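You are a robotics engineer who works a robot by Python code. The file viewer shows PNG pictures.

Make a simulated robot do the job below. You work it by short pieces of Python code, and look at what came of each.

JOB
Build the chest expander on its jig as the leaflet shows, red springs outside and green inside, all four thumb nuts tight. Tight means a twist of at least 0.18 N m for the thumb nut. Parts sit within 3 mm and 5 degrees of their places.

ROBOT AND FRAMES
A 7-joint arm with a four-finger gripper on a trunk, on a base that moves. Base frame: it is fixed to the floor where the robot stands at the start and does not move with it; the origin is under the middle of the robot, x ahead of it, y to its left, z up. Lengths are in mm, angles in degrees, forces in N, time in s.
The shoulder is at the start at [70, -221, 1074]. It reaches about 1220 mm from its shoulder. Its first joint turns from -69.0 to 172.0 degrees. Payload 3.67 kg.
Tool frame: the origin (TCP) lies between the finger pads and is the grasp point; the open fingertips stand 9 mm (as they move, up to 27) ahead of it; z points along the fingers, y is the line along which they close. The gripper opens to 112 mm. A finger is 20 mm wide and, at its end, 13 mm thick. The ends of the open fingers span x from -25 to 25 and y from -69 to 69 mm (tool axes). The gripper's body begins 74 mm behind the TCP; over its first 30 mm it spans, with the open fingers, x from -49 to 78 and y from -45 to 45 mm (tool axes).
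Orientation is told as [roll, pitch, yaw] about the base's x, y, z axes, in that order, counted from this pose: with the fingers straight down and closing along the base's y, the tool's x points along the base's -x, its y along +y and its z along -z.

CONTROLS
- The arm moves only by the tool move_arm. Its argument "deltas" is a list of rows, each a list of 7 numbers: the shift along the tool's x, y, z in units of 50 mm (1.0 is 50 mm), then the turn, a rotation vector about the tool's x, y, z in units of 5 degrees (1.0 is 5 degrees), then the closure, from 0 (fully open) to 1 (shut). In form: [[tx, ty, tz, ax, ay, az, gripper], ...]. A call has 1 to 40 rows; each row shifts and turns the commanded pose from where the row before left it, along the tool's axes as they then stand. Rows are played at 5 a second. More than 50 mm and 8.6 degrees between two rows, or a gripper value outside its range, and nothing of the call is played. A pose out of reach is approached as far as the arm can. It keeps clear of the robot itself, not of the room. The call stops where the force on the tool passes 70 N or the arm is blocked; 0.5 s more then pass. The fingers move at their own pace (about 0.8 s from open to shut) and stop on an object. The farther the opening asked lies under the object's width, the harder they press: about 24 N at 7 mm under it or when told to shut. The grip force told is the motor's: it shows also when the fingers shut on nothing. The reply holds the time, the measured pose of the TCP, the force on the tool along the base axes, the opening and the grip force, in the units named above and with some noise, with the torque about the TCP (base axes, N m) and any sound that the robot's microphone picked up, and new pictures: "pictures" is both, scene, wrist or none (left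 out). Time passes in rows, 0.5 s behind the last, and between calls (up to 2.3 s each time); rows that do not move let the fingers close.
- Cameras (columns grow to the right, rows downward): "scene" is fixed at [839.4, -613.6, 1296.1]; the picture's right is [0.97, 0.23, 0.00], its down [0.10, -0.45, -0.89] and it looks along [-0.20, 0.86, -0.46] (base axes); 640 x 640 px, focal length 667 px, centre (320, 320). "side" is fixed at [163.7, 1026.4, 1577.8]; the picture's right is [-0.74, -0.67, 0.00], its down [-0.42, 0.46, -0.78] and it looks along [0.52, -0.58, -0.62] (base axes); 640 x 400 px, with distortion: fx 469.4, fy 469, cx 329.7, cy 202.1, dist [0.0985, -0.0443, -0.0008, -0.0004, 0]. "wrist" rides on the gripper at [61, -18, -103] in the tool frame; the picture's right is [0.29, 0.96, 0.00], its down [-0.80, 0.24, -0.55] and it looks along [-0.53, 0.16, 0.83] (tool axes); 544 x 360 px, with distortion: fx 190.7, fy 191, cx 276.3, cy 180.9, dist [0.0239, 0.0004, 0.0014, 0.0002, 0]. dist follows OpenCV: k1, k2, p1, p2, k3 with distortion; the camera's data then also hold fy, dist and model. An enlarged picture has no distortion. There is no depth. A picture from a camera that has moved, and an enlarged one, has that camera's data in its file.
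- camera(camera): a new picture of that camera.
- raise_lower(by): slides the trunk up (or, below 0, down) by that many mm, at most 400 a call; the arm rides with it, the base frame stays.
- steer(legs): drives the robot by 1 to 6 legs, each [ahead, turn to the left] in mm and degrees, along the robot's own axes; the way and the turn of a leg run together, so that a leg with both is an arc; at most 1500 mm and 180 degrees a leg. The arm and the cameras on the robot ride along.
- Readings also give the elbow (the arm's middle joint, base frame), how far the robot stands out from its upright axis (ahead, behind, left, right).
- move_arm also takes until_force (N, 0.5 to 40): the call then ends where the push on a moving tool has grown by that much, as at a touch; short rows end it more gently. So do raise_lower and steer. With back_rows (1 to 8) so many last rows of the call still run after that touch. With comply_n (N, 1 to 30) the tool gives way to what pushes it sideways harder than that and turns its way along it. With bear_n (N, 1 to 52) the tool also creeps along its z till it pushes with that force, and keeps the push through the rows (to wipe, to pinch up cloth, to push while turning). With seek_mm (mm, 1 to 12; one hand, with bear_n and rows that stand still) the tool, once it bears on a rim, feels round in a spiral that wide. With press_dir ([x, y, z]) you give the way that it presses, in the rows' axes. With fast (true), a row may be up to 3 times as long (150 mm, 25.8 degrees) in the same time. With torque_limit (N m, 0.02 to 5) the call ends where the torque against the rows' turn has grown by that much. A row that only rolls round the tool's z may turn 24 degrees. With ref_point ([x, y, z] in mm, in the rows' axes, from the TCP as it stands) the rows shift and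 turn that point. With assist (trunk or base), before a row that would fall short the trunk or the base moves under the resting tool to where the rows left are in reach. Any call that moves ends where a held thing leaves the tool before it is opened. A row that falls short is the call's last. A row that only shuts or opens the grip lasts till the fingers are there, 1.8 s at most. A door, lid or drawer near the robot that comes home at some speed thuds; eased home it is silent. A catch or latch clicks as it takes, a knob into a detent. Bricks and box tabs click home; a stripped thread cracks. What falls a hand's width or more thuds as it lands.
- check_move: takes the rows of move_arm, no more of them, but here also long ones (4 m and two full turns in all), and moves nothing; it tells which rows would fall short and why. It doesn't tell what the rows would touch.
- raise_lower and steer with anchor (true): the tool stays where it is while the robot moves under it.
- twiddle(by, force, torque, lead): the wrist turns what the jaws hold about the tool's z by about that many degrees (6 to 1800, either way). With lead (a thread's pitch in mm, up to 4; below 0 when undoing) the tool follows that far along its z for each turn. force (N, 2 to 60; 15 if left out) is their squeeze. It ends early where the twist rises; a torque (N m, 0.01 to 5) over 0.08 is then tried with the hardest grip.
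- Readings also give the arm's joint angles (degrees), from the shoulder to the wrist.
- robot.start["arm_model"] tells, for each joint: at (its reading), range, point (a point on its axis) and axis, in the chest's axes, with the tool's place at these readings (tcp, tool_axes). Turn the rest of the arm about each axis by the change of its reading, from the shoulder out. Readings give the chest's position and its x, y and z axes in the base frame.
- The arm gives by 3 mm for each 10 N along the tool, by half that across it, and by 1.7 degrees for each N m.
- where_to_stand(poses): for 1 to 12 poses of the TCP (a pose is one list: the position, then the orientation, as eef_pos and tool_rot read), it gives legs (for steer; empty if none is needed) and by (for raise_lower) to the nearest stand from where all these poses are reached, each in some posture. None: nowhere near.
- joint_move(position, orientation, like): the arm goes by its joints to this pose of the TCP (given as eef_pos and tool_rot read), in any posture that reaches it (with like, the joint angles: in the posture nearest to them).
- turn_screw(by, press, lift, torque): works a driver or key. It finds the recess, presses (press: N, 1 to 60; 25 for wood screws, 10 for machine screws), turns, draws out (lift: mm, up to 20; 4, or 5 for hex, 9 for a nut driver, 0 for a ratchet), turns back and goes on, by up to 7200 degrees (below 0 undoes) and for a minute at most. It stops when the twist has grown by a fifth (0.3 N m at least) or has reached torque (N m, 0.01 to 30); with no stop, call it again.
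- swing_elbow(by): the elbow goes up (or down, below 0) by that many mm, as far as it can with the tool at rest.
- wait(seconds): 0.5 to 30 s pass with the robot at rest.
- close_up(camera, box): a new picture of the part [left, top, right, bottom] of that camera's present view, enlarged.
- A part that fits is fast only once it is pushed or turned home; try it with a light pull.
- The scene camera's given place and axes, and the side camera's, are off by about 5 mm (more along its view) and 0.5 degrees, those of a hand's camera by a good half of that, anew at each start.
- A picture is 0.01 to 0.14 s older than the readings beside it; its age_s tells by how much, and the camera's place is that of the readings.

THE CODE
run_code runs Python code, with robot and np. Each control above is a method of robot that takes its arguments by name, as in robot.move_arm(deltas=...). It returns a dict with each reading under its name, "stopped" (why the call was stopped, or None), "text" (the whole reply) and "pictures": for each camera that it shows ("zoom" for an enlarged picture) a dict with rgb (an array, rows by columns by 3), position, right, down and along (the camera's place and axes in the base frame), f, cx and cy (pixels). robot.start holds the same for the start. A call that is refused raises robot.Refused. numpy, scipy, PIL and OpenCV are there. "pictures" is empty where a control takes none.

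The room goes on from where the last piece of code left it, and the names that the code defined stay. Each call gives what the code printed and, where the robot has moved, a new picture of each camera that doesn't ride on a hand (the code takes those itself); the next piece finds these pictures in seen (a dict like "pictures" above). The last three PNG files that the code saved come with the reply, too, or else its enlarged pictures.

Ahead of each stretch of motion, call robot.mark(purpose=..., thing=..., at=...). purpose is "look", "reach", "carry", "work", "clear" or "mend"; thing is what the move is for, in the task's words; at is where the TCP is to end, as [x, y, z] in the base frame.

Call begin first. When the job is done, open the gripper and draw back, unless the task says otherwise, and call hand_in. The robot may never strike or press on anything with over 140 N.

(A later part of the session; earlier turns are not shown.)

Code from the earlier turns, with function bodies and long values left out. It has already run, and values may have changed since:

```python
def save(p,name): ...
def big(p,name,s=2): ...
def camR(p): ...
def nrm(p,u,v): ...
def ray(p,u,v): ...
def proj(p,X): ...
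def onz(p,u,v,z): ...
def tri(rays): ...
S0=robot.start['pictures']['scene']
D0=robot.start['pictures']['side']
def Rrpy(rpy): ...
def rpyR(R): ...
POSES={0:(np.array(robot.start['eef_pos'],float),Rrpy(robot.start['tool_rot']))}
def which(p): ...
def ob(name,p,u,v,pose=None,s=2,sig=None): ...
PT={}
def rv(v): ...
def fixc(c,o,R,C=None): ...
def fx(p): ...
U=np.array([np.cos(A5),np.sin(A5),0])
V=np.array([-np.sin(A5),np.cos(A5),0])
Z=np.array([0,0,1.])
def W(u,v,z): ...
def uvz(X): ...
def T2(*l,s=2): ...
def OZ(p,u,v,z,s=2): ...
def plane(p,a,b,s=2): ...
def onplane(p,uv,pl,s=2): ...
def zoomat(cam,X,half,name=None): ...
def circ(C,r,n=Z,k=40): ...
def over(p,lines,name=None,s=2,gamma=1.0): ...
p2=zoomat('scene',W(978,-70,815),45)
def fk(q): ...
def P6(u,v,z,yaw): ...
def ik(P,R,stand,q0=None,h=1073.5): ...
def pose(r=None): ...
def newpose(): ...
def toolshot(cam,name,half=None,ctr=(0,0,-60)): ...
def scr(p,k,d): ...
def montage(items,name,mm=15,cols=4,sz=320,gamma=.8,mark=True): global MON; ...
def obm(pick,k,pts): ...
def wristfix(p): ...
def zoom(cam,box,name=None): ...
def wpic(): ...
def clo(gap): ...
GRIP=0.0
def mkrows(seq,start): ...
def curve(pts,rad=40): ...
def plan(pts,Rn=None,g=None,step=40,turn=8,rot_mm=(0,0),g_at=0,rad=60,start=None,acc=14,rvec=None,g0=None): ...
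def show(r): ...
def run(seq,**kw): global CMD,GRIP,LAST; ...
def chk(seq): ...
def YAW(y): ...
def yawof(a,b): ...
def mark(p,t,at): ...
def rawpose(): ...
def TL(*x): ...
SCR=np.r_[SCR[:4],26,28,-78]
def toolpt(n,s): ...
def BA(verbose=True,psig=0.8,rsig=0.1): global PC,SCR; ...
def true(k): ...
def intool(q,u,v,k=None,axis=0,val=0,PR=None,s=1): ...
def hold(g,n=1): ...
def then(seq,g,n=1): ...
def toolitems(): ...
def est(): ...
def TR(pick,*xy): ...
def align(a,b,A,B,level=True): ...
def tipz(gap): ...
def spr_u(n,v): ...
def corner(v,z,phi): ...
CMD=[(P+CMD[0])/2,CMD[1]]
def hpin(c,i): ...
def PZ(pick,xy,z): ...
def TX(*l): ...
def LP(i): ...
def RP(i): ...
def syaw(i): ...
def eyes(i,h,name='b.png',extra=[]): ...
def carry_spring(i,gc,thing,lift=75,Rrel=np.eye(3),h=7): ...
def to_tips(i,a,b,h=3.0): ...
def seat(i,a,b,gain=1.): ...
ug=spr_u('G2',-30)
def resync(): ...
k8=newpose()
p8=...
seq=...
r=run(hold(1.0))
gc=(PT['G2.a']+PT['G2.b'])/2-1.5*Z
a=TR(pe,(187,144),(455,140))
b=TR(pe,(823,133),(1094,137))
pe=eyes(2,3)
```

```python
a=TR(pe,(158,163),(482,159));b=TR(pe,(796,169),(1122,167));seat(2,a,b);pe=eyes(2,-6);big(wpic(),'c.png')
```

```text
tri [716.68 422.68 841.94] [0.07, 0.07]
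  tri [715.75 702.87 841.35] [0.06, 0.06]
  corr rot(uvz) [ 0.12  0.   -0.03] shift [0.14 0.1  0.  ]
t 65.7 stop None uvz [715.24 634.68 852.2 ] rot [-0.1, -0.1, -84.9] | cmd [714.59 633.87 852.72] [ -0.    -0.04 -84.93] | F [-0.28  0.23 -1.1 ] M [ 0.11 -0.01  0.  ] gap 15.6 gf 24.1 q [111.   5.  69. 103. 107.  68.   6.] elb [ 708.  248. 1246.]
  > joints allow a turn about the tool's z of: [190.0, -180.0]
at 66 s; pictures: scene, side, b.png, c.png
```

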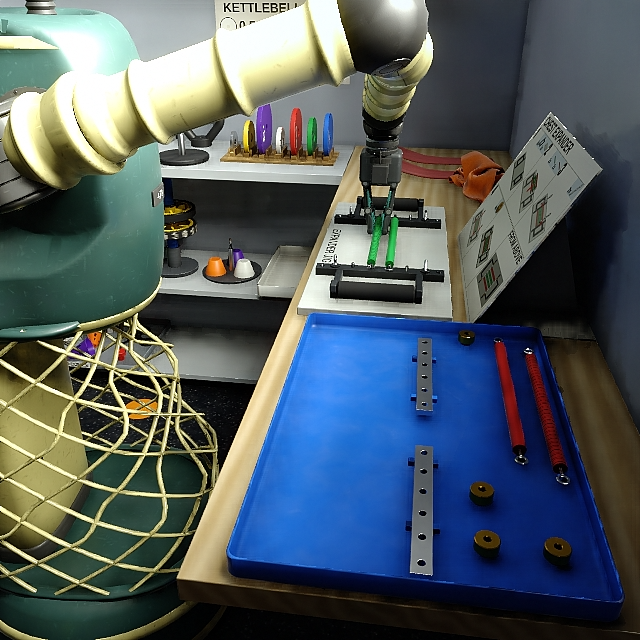

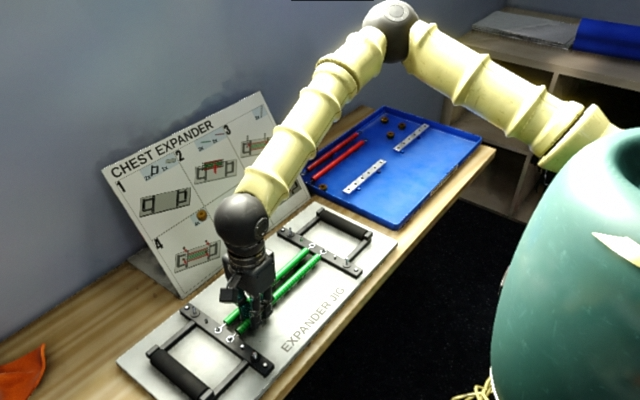

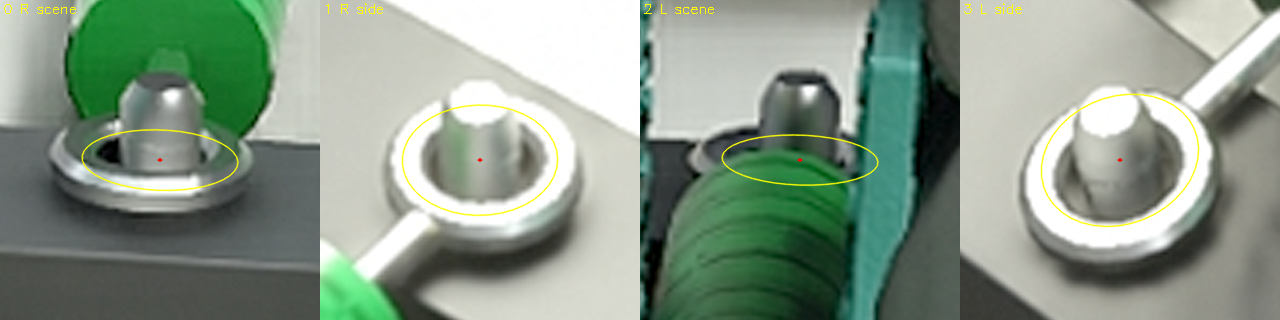

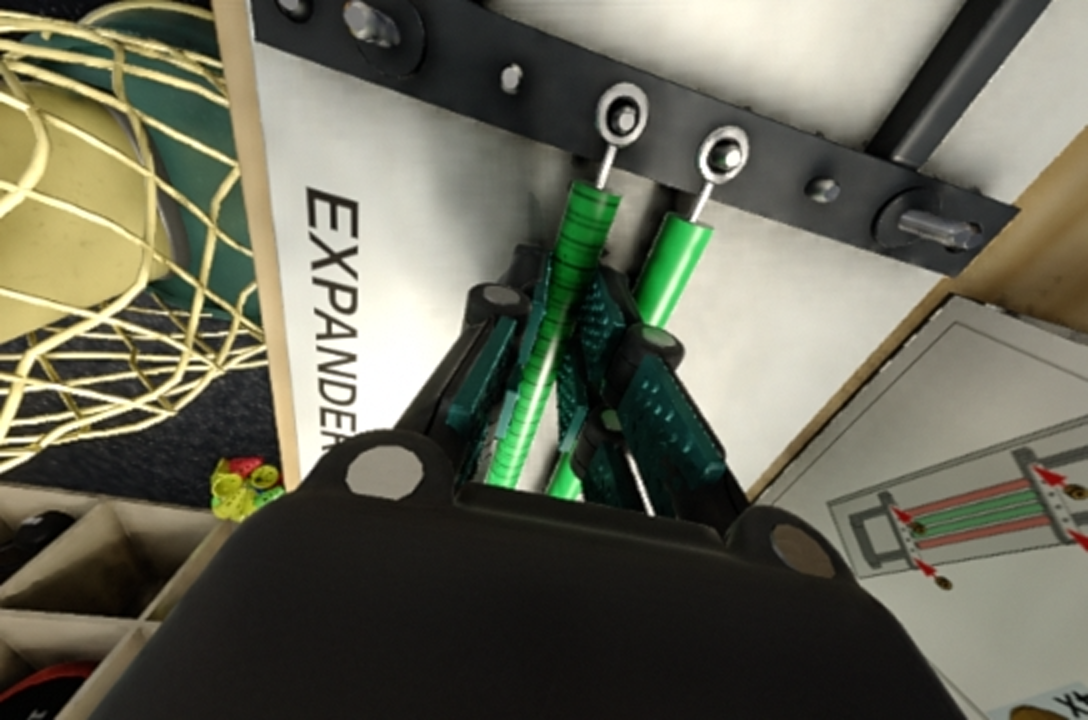

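```python
BA(psig=.6,verbose=False)
print('leaflet',T2((S0,602,168),(D0,261,91),s=1),T2((S0,469,323),(D0,311,201),s=1),T2((S0,458,237),(D0,182,298),s=1))
P=resync()
mark('clear','second green spring',P+60*Z)
run(hold(clo(20)))
gc=(PT['R1.a']+PT['R1.b'])/2-1.5*Z;yg=yawof('R1.a','R1.b')-180
tgt=gc+(tipz(16)-5.0)*Z;print(uvz(tgt),yg)
mark('reach','first red spring',tgt)
seq=plan([P+75*Z,tgt+90*Z,tgt+20*Z],YAW(yg),clo(28),rot_mm=(50,20),rad=45,acc=10,g_at=45);run(seq)
print(uvz(rawpose()[0]),rpyR(rawpose()[1]))
k9=newpose();p9=montage(toolitems()+[(n,c,PT[n]) for n,c in [('R1.a','scene'),('R1.b','side'),('R2.a','scene'),('R2.b','side')]],'b.png',mm=10,gamma=.6)
```

```text
leaflet (array([1031.12,  261.07, 1064.59]), [1.22, 1.22]) (array([878.65, 274.01, 807.74]), [5.45, 5.45]) (array([883.19, 682.02, 805.15]), [1.02, 1.02])
t 66.5 stop None uvz [715.53 634.55 852.  ] rot [-0.1, -0.1, -84.9] | cmd [714.84 634.02 852.53] [ -0.03  -0.06 -84.91] | F [-0.88 -0.83 -0.4 ] M [ 0.02 -0.   -0.01] gap 19.8 gf 0.1 q [111.   5.  69. 103. 107.  68.   6.] elb [ 712.  249. 1247.]
  > mean force: [-0.2, -0.29, -0.44]
  > joints allow a turn about the tool's z of: [190.0, -180.0]
[923.51  82.84 832.48] -84.83302779251093
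t 71.2 stop None uvz [922.64  82.9  852.  ] rot [-0.2, 0.1, -84.8] | cmd [923.51  82.84 852.48] [  0.     0.   -84.83] | F [-0.94 -0.42  0.6 ] M [ 0.    0.   -0.01] gap 28.4 gf 0.0 q [112.  56.  60. 102. 100.  77. -44.] elb [ 592. -177. 1180.]
  > joints allow a turn about the tool's z of: [220.0, -130.0]
[923.87  80.76 851.59] [ -0.14  -0.03 -84.7 ]
at 71 s; pictures: scene, side, b.png
```

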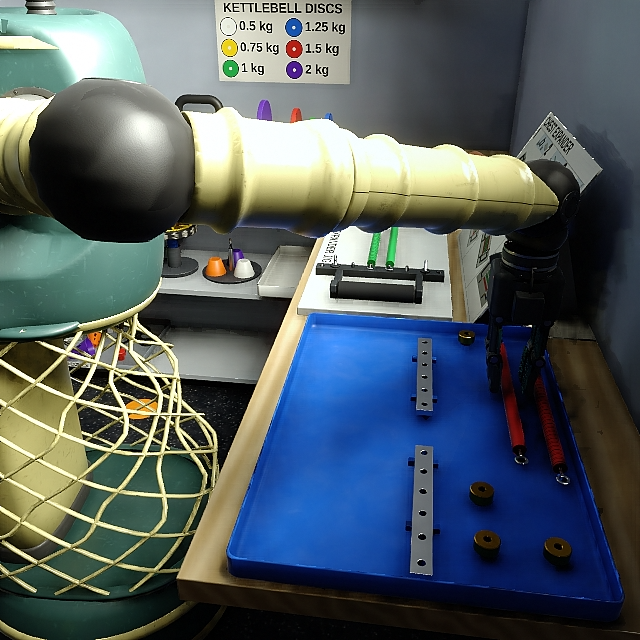

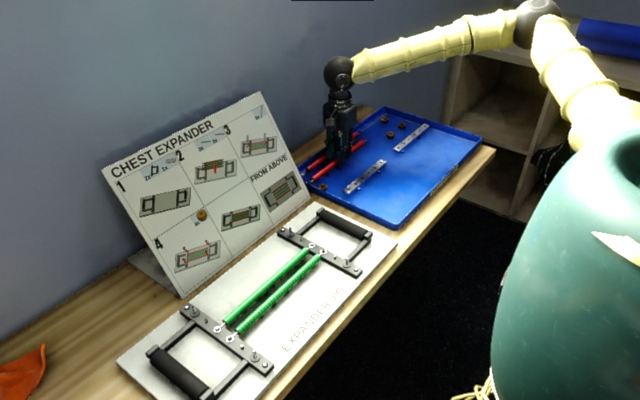

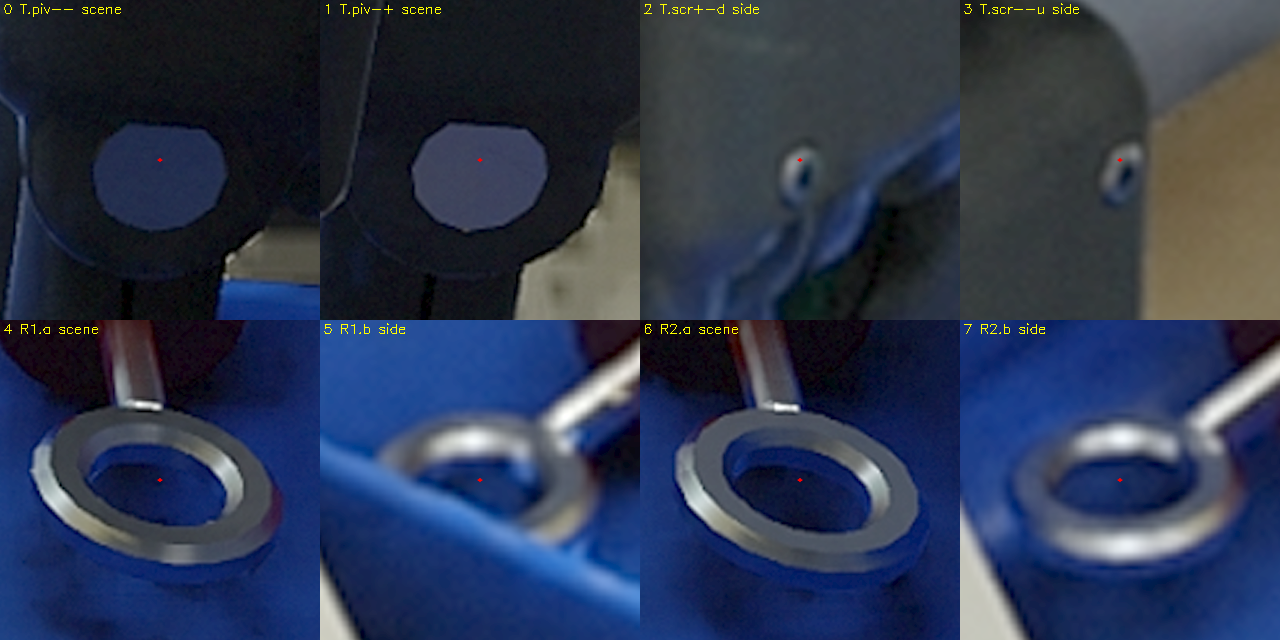

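```python
obm(p9,k9,[(160,173),(480,173),(801,175),(1122,175)])
def fixpose(pick,k,pts):
    """true TCP from tool features, orientation as read"""
    P,R=POSES[k];R=est()[1];rs=[]
    for xy in pts:
        q,u,v=pick(*xy);o,d=ray(fx(q),u,v);rs.append((o-R@toolpt(q['lab'],SCR),d))
    X,e=tri(rs);print('  true TCP',uvz(X),e);return X
CMD[0]=fixpose(p9,k9,[(160,173),(480,173),(801,175),(1122,175)])
r=run(then(plan([tgt],step=10,acc=6),1.0))
assert 14<r['finger_gap']<17
def carry_spring(i,gc,thing,lift=75,Rrel=np.eye(3),h=7,via=[],bias=(-1.3,-0.7,0)):
    P,R=est();CMD[0]=(P+CMD[0])/2;off=R.T@(gc-CMD[0]);print('off',off);off[1]=0
    Rn=Rrel@YAW(syaw(i));tgt=(LP(i)+RP(i))/2+(h-1.5)*Z-Rn@off+W(*bias)
    seq=plan([CMD[0]+lift*Z]+via+[tgt+48*Z,tgt],Rn,rot_mm=(50,40),rad=38,acc=9,step=38);chk(seq)
    mark('carry',thing,tgt-(h+6)*Z);run(seq)
carry_spring(4,gc,'first red spring',lift=80,via=[W(830,130,916)])
pe=eyes(4,7)
```

```text
true TCP [922.69  82.75 851.03] [0.11, 0.11, 0.08, 0.15]
t 72.5 stop None uvz [923.78  82.2  834.1 ] rot [-0.2, 0.0, -84.9] | cmd [923.51  82.84 832.48] [  0.     0.   -84.83] | F [ 0.57 -0.35  1.  ] M [ 0.04  0.02 -0.04] gap 15.8 gf 23.5 q [111.  55.  60. 101.  99.  76. -44.] elb [ 590. -178. 1174.]
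  > joints allow a turn about the tool's z of: [220.0, -120.0]
off [ 0.26  0.01 22.1 ]
21 rows: every row is in reach
t 77.2 stop None uvz [782.53 562.84 868.2 ] rot [-0.1, 0.0, -84.9] | cmd [779.06 562.04 866.65] [  0.     0.   -84.85] | F [-0.59  0.15 -0.4 ] M [0.03 0.01 0.01] gap 15.8 gf 23.6 q [110.  13.  69. 103. 107.  71.  -2.] elb [ 715.  172. 1239.]
  > joints allow a turn about the tool's z of: [210.0, -170.0]
at 77 s; pictures: scene, side, b.png
```

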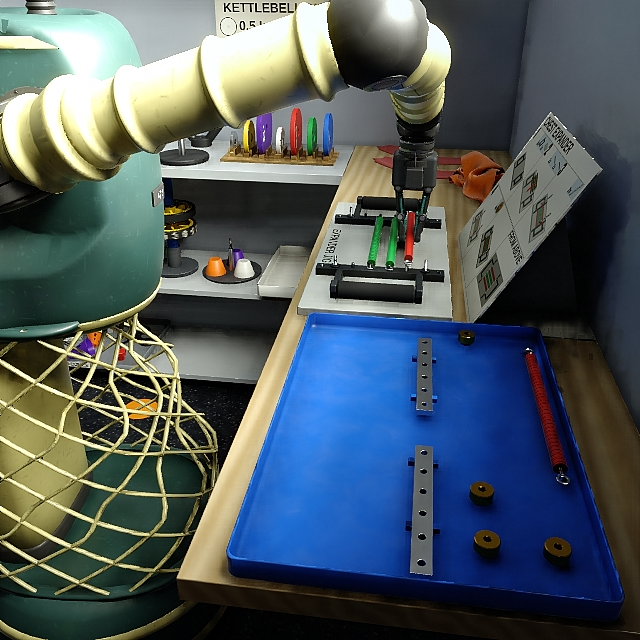

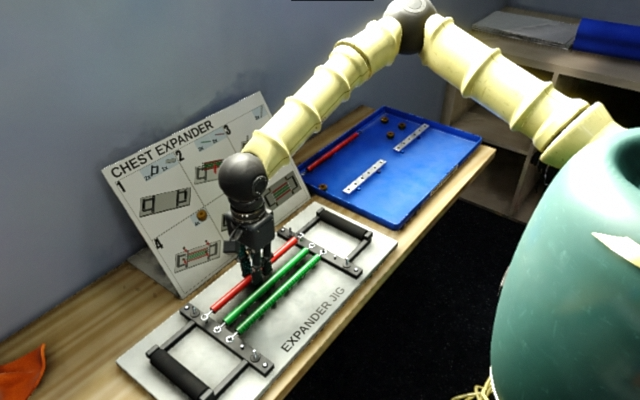

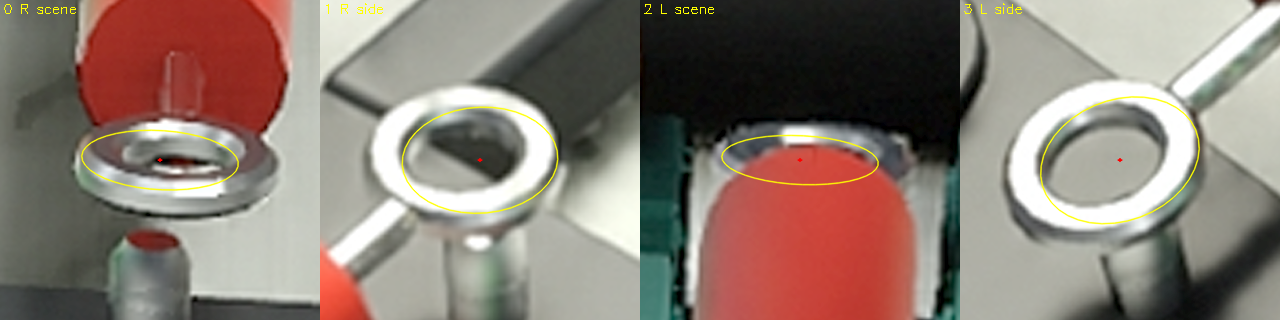

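```python
a=TR(pe,(178,155),(464,148));b=TR(pe,(817,152),(1104,152));print(uvz(RP(4)),uvz(LP(4)),np.linalg.norm(a-b))
to_tips(4,a,b);pe=eyes(4,3)
```

```text
tri [782.1  423.22 846.53] [0.07, 0.07]
  tri [781.16 703.33 846.57] [0.04, 0.04]
[780.74 423.11 839.05] [779.98 702.89 839.05] 280.11385675530386
  corr rot(uvz) [-0.01 -0.   -0.04] shift [-1.27 -0.28  0.  ]
t 77.9 stop None uvz [781.91 562.59 863.4 ] rot [-0.2, 0.0, -84.9] | cmd [777.78 561.77 862.16] [  0.    -0.01 -84.88] | F [ 0.44  0.46 -1.6 ] M [ 0.02  0.01 -0.05] gap 15.8 gf 24.2 q [110.  13.  69. 103. 106.  70.  -2.] elb [ 715.  171. 1237.]
  > joints allow a turn about the tool's z of: [210.0, -170.0]
at 78 s; pictures: scene, side, b.png
```

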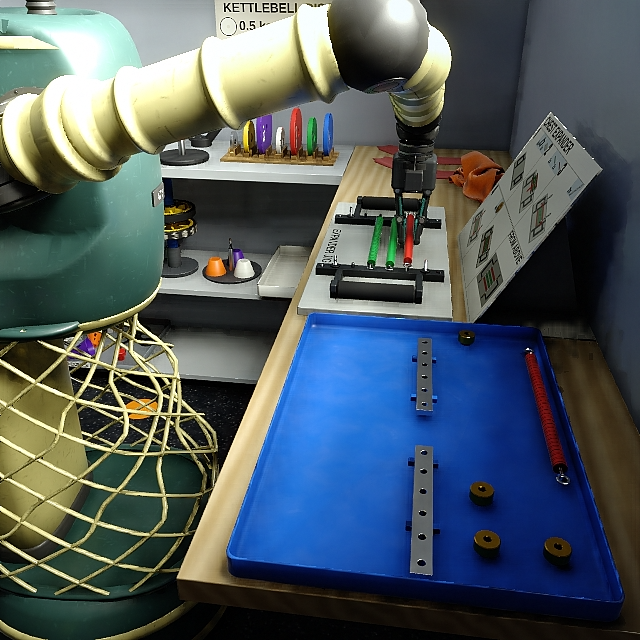

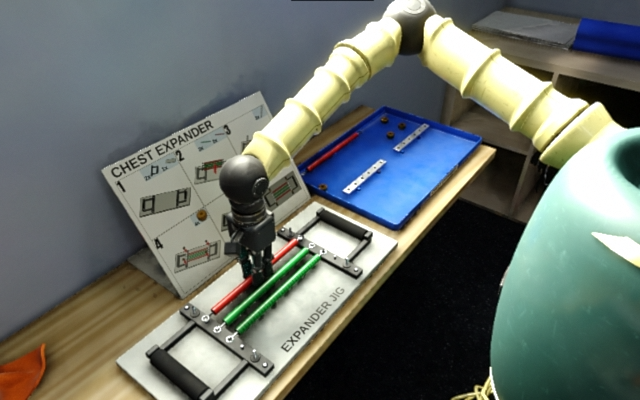

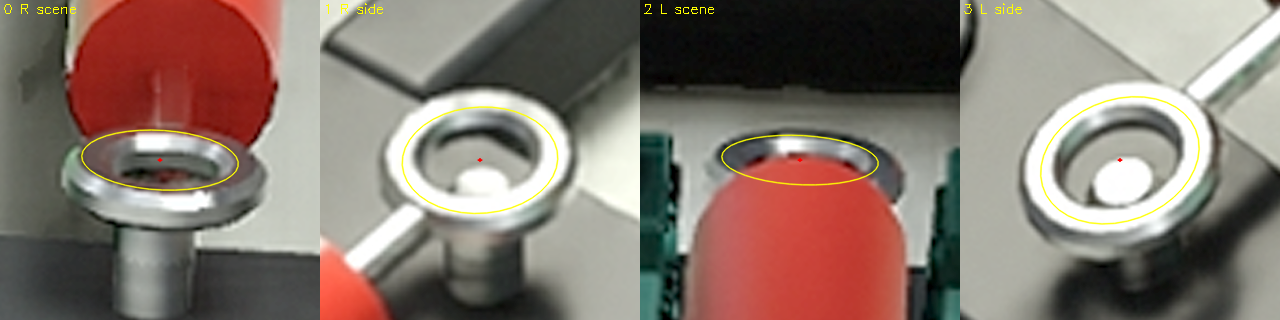

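```python
a=TR(pe,(164,165),(477,153));b=TR(pe,(803,162),(1120,160));seat(4,a,b);pe=eyes(4,-6)
```

```text
tri [781.23 422.63 841.97] [0.2, 0.2]
  tri [780.16 702.82 841.89] [0.06, 0.06]
  corr rot(uvz) [ 0.02  0.   -0.06] shift [-0.34  0.27  0.  ]
t 79.6 stop None uvz [780.41 562.72 854.8 ] rot [-0.2, 0.0, -84.9] | cmd [777.45 562.04 853.17] [ -0.     0.01 -84.94] | F [-1.3   0.01  2.8 ] M [-0.16  0.04 -0.08] gap 15.8 gf 24.4 q [109.  13.  68. 103. 106.  70.  -2.] elb [ 720.  174. 1233.]
  > joints allow a turn about the tool's z of: [210.0, -170.0]
at 80 s; pictures: scene, side, b.png
```

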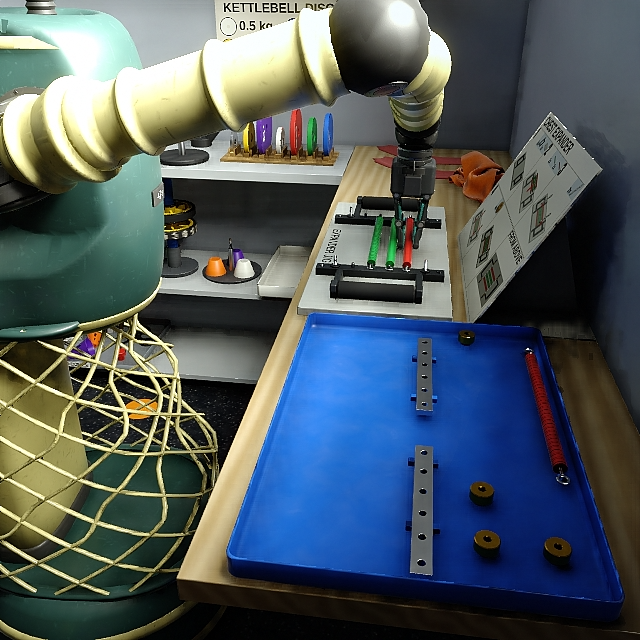

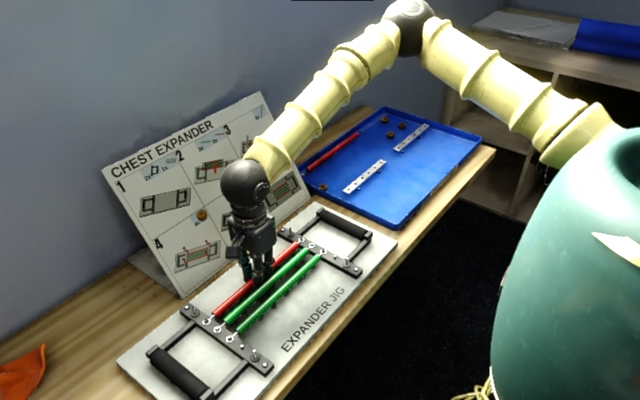

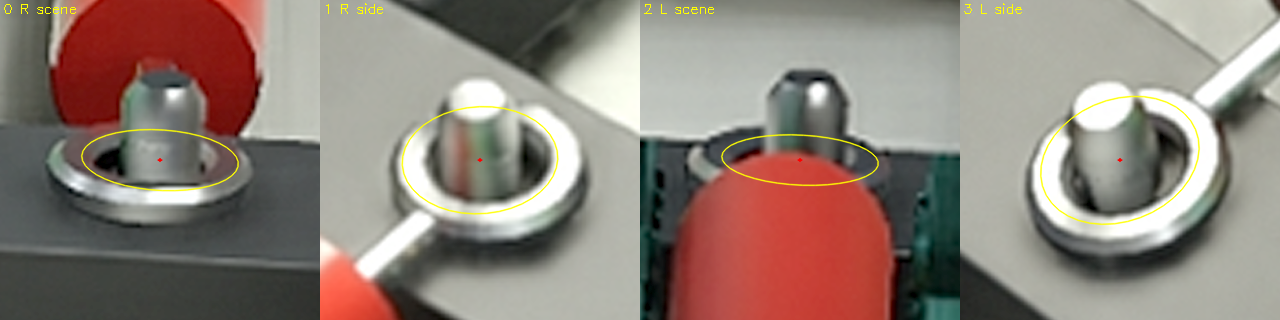

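```python
P=resync()
mark('clear','first red spring',P+60*Z)
run([(P+0.6*U,CMD[1],clo(20))]);P=CMD[0]
gc=(PT['R2.a']+PT['R2.b'])/2-1.5*Z;yg=yawof('R2.a','R2.b')-180
pl=plane(p2,(647,228),(826,806));print('rim inner',OZ(p2,647,228,826.5),OZ(p2,826,806,826.5),'spring',uvz(gc))
tgt=gc+(tipz(4)+8+11)*Z
mark('reach','second red spring',tgt-11*Z)
seq=plan([P+75*Z,W(850,230,925),tgt+60*Z,tgt],YAW(yg),clo(4),rot_mm=(50,20),rad=45,acc=10,g_at=60);run(seq)
print(uvz(rawpose()[0]),rpyR(rawpose()[1]))
k10=newpose();p10=montage(toolitems()+[(n,c,PT[n]) for n,c in [('R2.a','scene'),('R2.b','side')]],'b.png',mm=10,gamma=.6);big(wpic(),'c.png')
```

```text
t 80.4 stop None uvz [779.62 561.69 854.6 ] rot [-0.1, 0.0, -85.3] | cmd [779.23 562.33 853.8 ] [ -0.07   0.   -84.93] | F [ 0.62  0.15 -0.3 ] M [0.01 0.02 0.05] gap 19.8 gf 0.1 q [109.  13.  68. 103. 106.  70.  -2.] elb [ 720.  174. 1233.]
  > joints allow a turn about the tool's z of: [210.0, -170.0]
rim inner [982.22 -28.19 826.5 ] [982.16 -97.97 826.5 ] spring [964.34  56.41 810.89]
t 85.5 stop None uvz [962.22  56.85 854.1 ] rot [-0.1, 0.0, -85.3] | cmd [964.34  56.41 855.4 ] [  0.     0.   -84.92] | F [-0.3   0.03  0.4 ] M [-0.02 -0.02  0.01] gap 4.3 gf 0.1 q [111.  54.  60.  94. 102.  77. -49.] elb [ 598. -169. 1174.]
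  > joints allow a turn about the tool's z of: [220.0, -120.0]
[963.07  55.58 853.71] [ -0.28  -0.   -85.19]
at 85 s; pictures: scene, side, b.png, c.png
```

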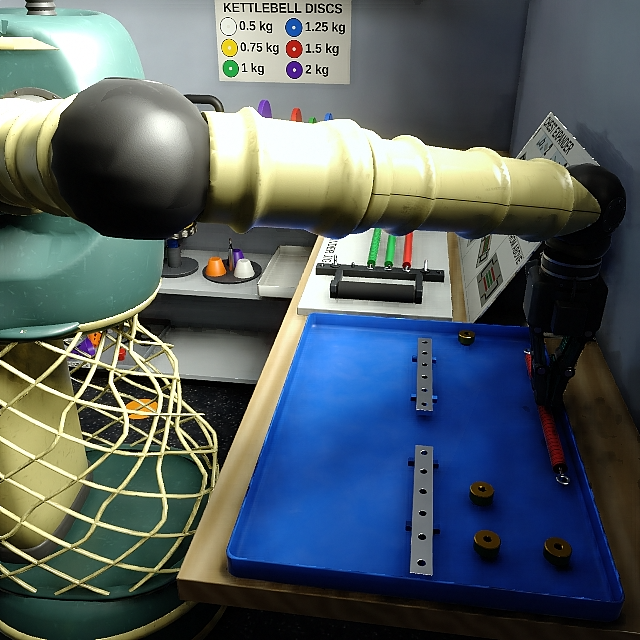

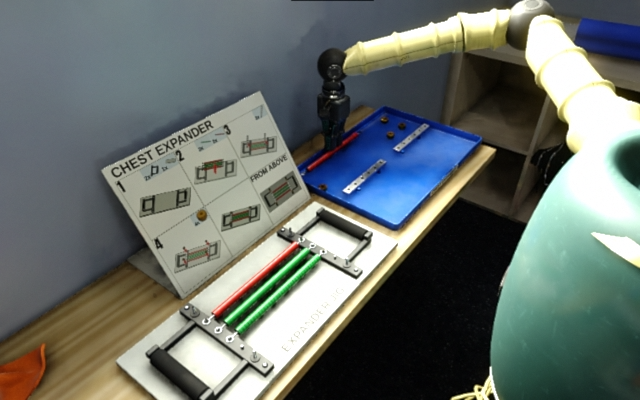

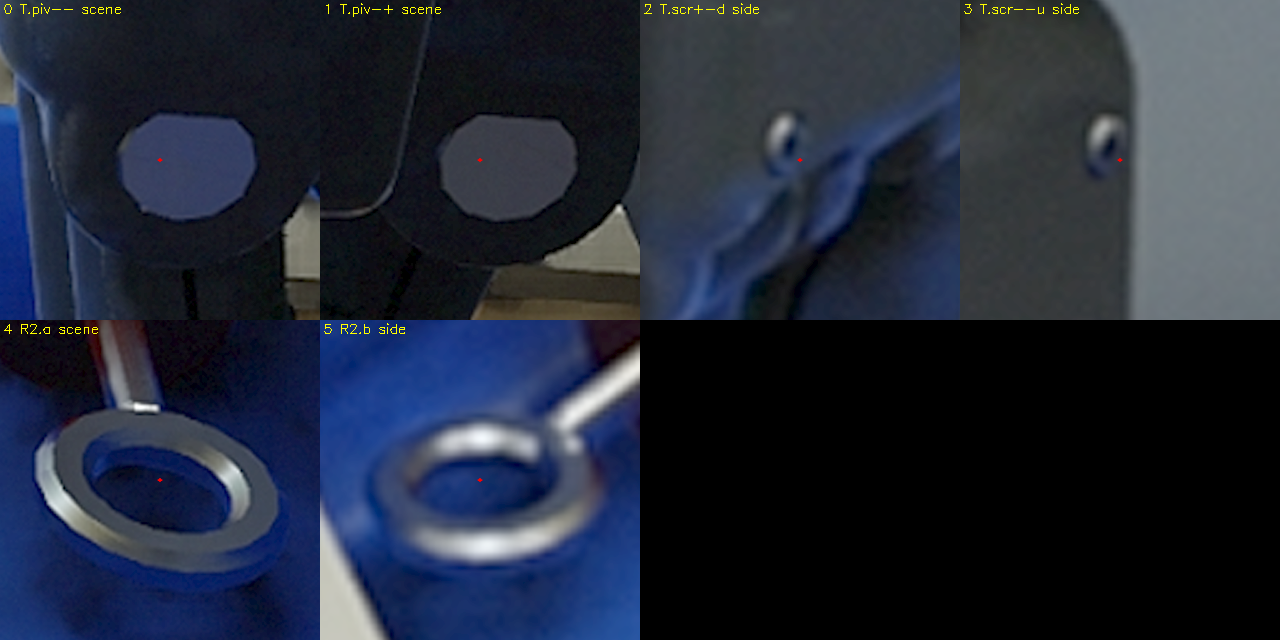

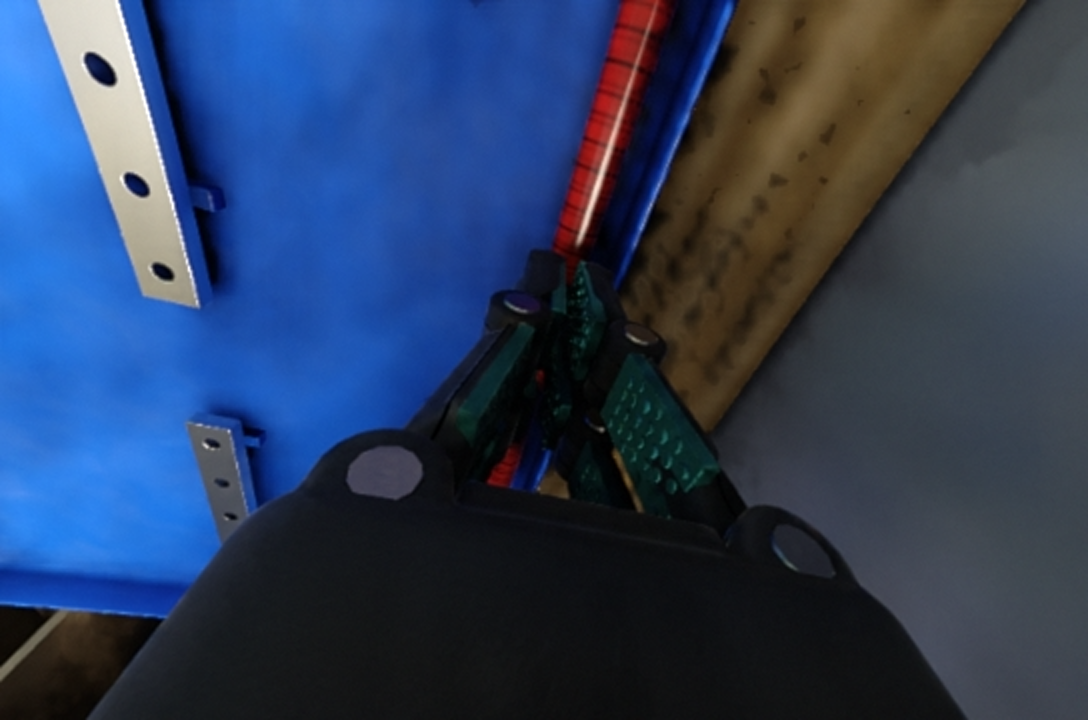

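```python
pts=[(188,163),(509,163),(786,144),(1106,145)];obm(p10,k10,pts)
CMD[0]=fixpose(p10,k10,pts)
tgt=gc+(tipz(4)+8-3)*Z
r=run(plan([tgt],step=3,acc=2),until_force=2.5)
print(uvz(rawpose()[0]))
if r['stopped']:
    CMD=[est()[0],YAW(yg)];P=CMD[0]
    mark('work','second red spring',P-9*U)
    run([(P-0.8*Z-d*U,CMD[1],GRIP) for d in (0.5,2,3.5)])
p11=montage([(n,c,PT[n]-3*U,[circ(PT[n]-3*U,5.8)]) for n,c in [('R2.a','scene'),('R2.a','side'),('R2.b','side')]]+[('tip','scene',TL(-25,0,25))],'b.png',mm=14,gamma=.55)
```

```text
true TCP [963.62  56.23 854.34] [0.02, 0.04, 0.04, 0.07]
t 87.2 stop stopped in row 5: the force on the tool changed by as much as was asked; the commanded pose now lies on the row's line, as far along as the tool got uvz [964.63  54.63 845.3 ] rot [-0.1, 0.0, -85.2] | cmd [964.34  56.41 841.4 ] [  0.     0.   -84.92] | F [ 0.26 -0.42  1.6 ] M [0.07 0.02 0.03] gap 4.3 gf 0.1 q [110.  54.  60.  94. 102.  76. -50.] elb [ 602. -168. 1174.]
  > joints allow a turn about the tool's z of: [250.0, -120.0]
  > stopped in row 5: the force on the tool changed by as much as was asked; the commanded pose now lies on the row's line, as far along as the tool got
[965.16  54.84 843.72]
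t 88.0 stop None uvz [961.06  56.25 844.1 ] rot [0.0, 0.0, -85.2] | cmd [961.39  54.74 843.71] [  0.     0.   -84.92] | F [0.62 0.25 2.2 ] M [-0.04 -0.02  0.06] gap 4.3 gf 0.2 q [111.  54.  60.  95. 101.  76. -49.] elb [ 597. -169. 1173.]
  > joints allow a turn about the tool's z of: [220.0, -120.0]
at 88 s; pictures: scene, side, b.png
```

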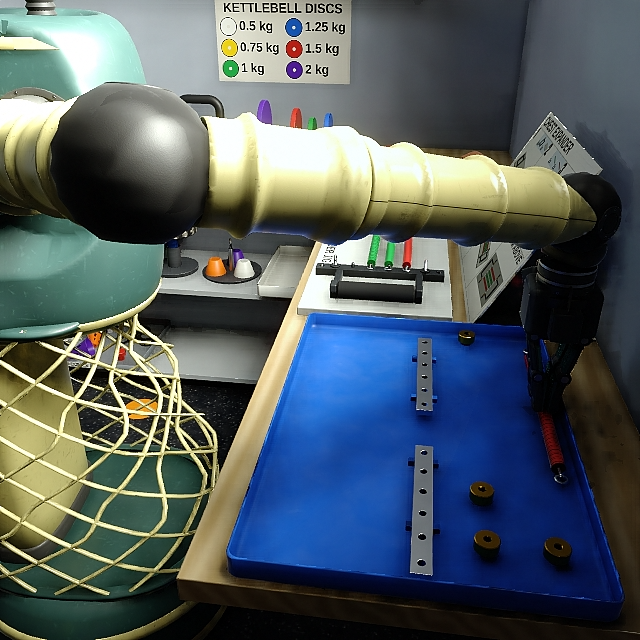

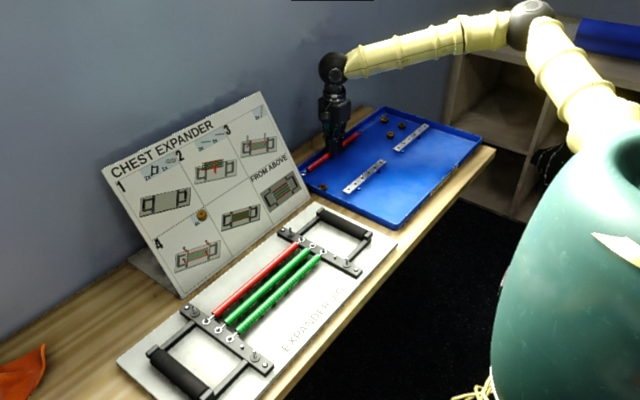

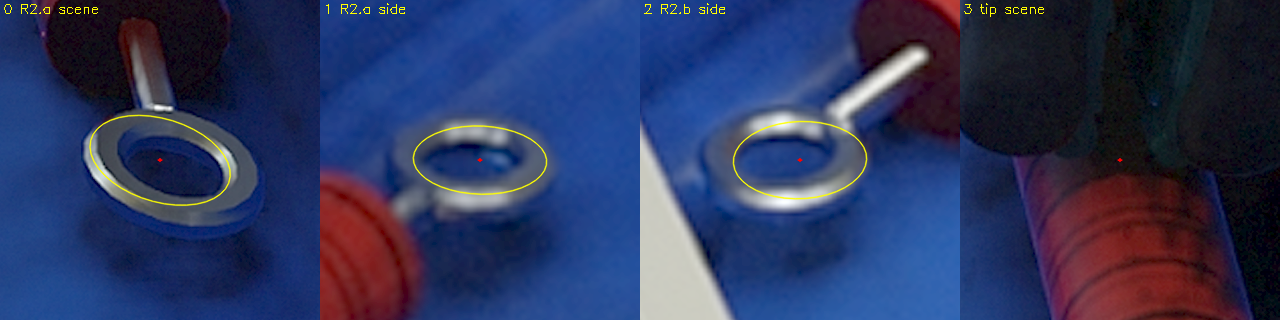

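```python
P=CMD[0]
run([(P-0.4*Z-d*U,CMD[1],GRIP) for d in (2,5,7.5)])
print(uvz(rawpose()[0]))
p11=montage([(n,c,PT[n]-9.3*U,[circ(PT[n]-9.3*U,5.8)]) for n,c in [('R2.a','scene'),('R2.a','side'),('R2.b','side')]]+[('rim','scene',W(982.2,-60,826.5))],'b.png',mm=14,gamma=.55)
```

```text
t 88.9 stop None uvz [954.42  56.13 845.9 ] rot [0.0, 0.0, -85.3] | cmd [953.89  54.74 843.31] [  0.     0.   -84.92] | F [-0.21 -1.29  6.1 ] M [-0.03 -0.04  0.01] gap 3.8 gf 0.1 q [111.  55.  60.  96. 101.  76. -49.] elb [ 593. -172. 1175.]
  > joints allow a turn about the tool's z of: [220.0, -120.0]
[953.66  55.76 845.54]
at 89 s; pictures: scene, side, b.png
```

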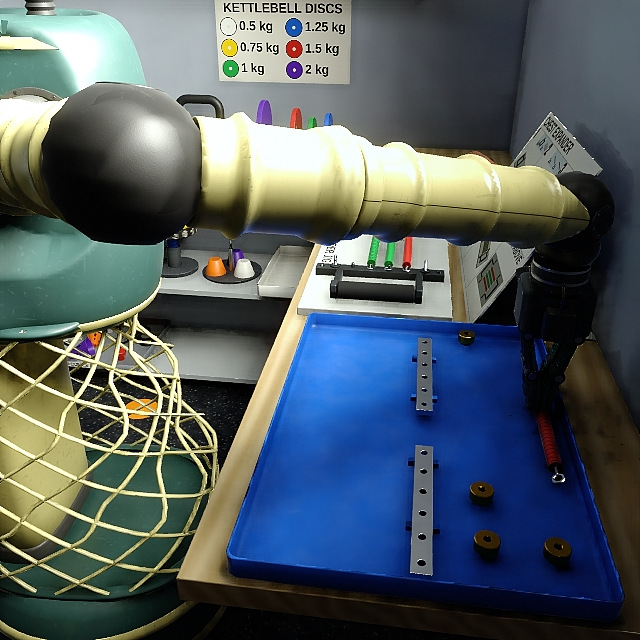

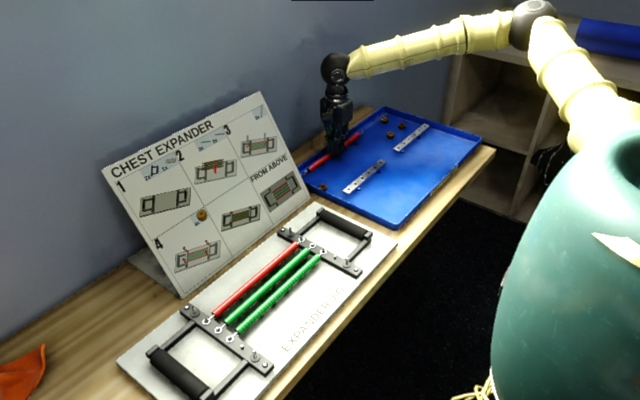

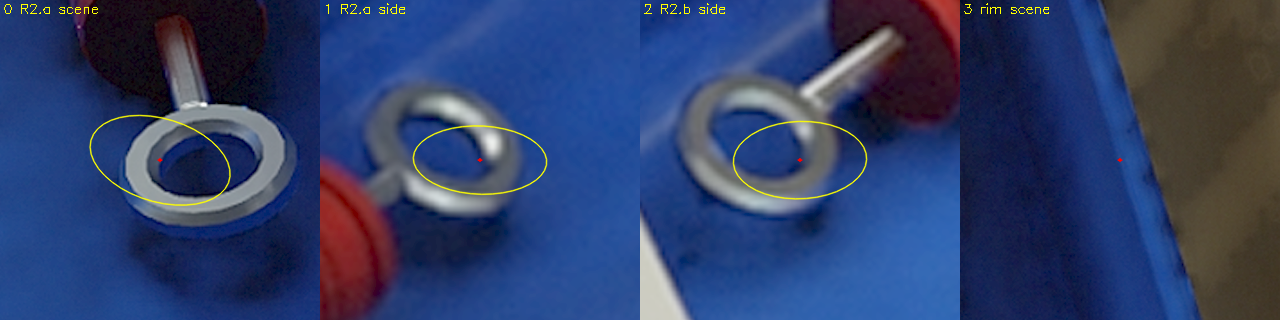

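```python
P=CMD[0]
mark('reach','second red spring',gc-5*U+23*Z)
run([(P+5.5*Z,CMD[1],GRIP),(P+6*Z+1*U,CMD[1],clo(20))])
ca=PT['R2.a']-5.2*U-1.5*Z;cb=PT['R2.b']-5.2*U-1.5*Z
k11=newpose()
def ring(c,ang,r=6.7): n=rv(-V*ang)@Z;return circ(c+1.5*n,r,n)
p11=montage(toolitems()+[('a','scene',ca,[ring(ca,28)]),('a','side',ca,[ring(ca,28)]),('b','side',cb,[ring(cb,28)])],'b.png',mm=11,gamma=.55)
```

```text
t 89.9 stop None uvz [955.8   55.81 849.  ] rot [-0.1, 0.0, -85.2] | cmd [954.89  54.74 849.31] [  0.     0.   -84.92] | F [1.11 0.1  0.6 ] M [-0.04  0.02 -0.02] gap 19.9 gf 0.0 q [111.  55.  60.  96. 101.  77. -49.] elb [ 597. -176. 1174.]
  > joints allow a turn about the tool's z of: [220.0, -120.0]
at 90 s; pictures: scene, side, b.png
```

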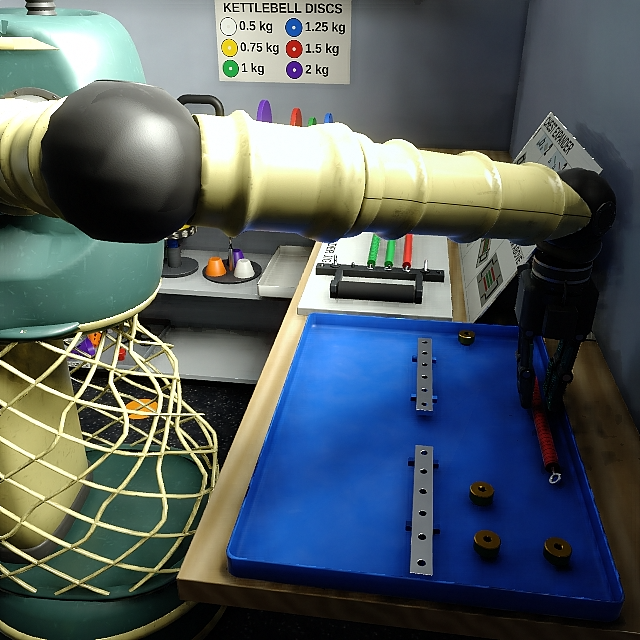

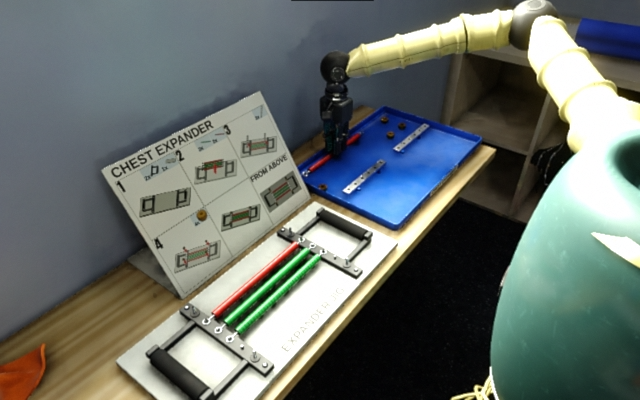

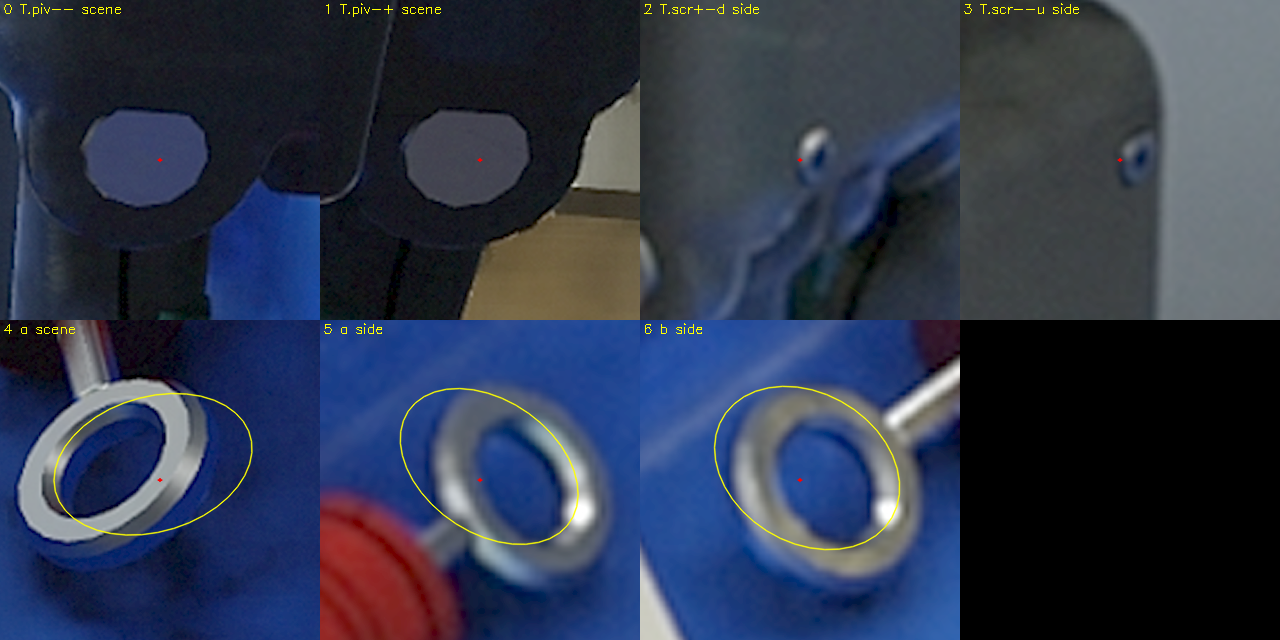

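```python
ca=PT['R2.a']-8.0*U-1.5*Z;cb=PT['R2.b']-7.8*U-1.5*Z
p12=montage([('a','scene',ca,[ring(ca,48)]),('a','side',ca,[ring(ca,48)]),('b','side',cb,[ring(cb,48)]),('tip','scene',TL(-25,0,25))],'b.png',mm=14,gamma=.55)
big(wpic(),'c.png')
```

```text
at 90 s; pictures: b.png, c.png
```

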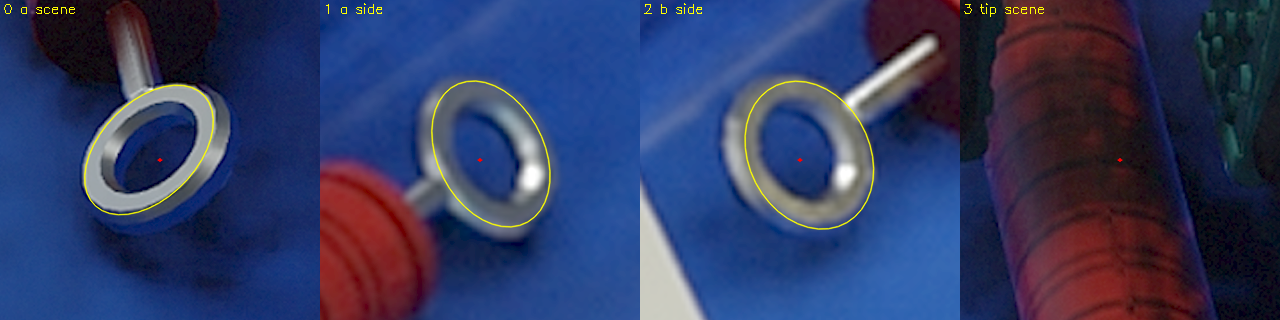

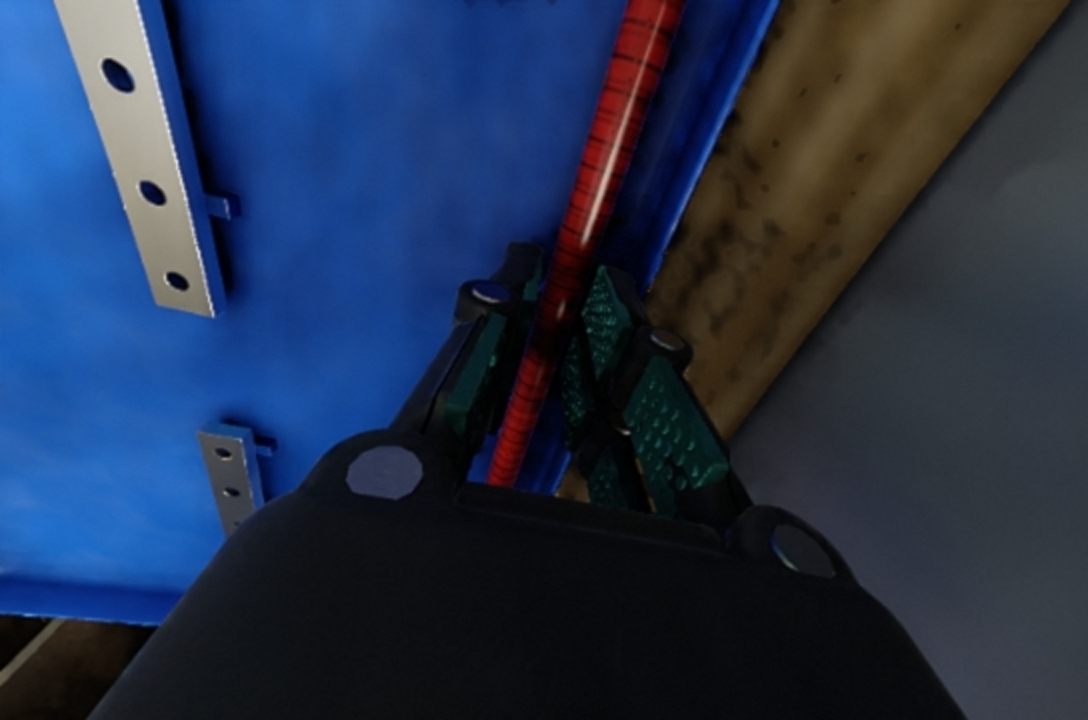

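```python
pts=[(147,154),(467,154),(816,156),(1136,157)];obm(p11,k11,pts)
CMD[0]=fixpose(p11,k11,pts)
C=(ca+cb)/2+0.1*U;print(uvz(C))
def about(C,th,d=3.5): R=rv(-V*th)@YAW(yg);return C-R@np.array([0,0,26.9-d]),R
mark('mend','second red spring',about(C,10)[0])
seq=[(*about(C+h*Z,th),GRIP) for h,th in [(13,4),(10,8),(6,10),(2,10),(0,10)]]
r=run(seq,until_force=4)
if not r['stopped']: run(hold(1.0))
p12=montage([('a','scene',ca,[ring(ca,45)]),('a','side',ca,[ring(ca,45)]),('b','side',cb,[ring(cb,45)]),('tip','scene',TL(-25,-8,25))],'b.png',mm=14,gamma=.55)
```

```text
true TCP [954.74  55.6  849.52] [0.09, 0.08, 0.08, 0.1]
[956.54  56.41 810.89]
t 91.4 stop None uvz [953.74  56.29 833.9 ] rot [9.8, 0.1, -85.3] | cmd [952.47  56.41 833.94] [ 10.    -0.01 -84.92] | F [-0.09  0.11  0.9 ] M [ 0.02  0.02 -0.01] gap 19.9 gf 0.1 q [112.  58.  59. 102.  91.  68. -43.] elb [ 576. -195. 1166.]
  > joints allow a turn about the tool's z of: [210.0, -120.0]
t 92.1 stop None uvz [954.22  56.05 833.6 ] rot [9.7, 0.2, -85.3] | cmd [952.47  56.41 833.94] [ 10.    -0.01 -84.92] | F [-0.21 -0.08 -0.1 ] M [0.04 0.03 0.01] gap 16.1 gf 23.6 q [112.  58.  59. 102.  92.  68. -43.] elb [ 576. -195. 1166.]
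  > mean force: [0.3, -0.41, 0.29]
  > joints allow a turn about the tool's z of: [210.0, -120.0]
at 92 s; pictures: scene, side, b.png
```

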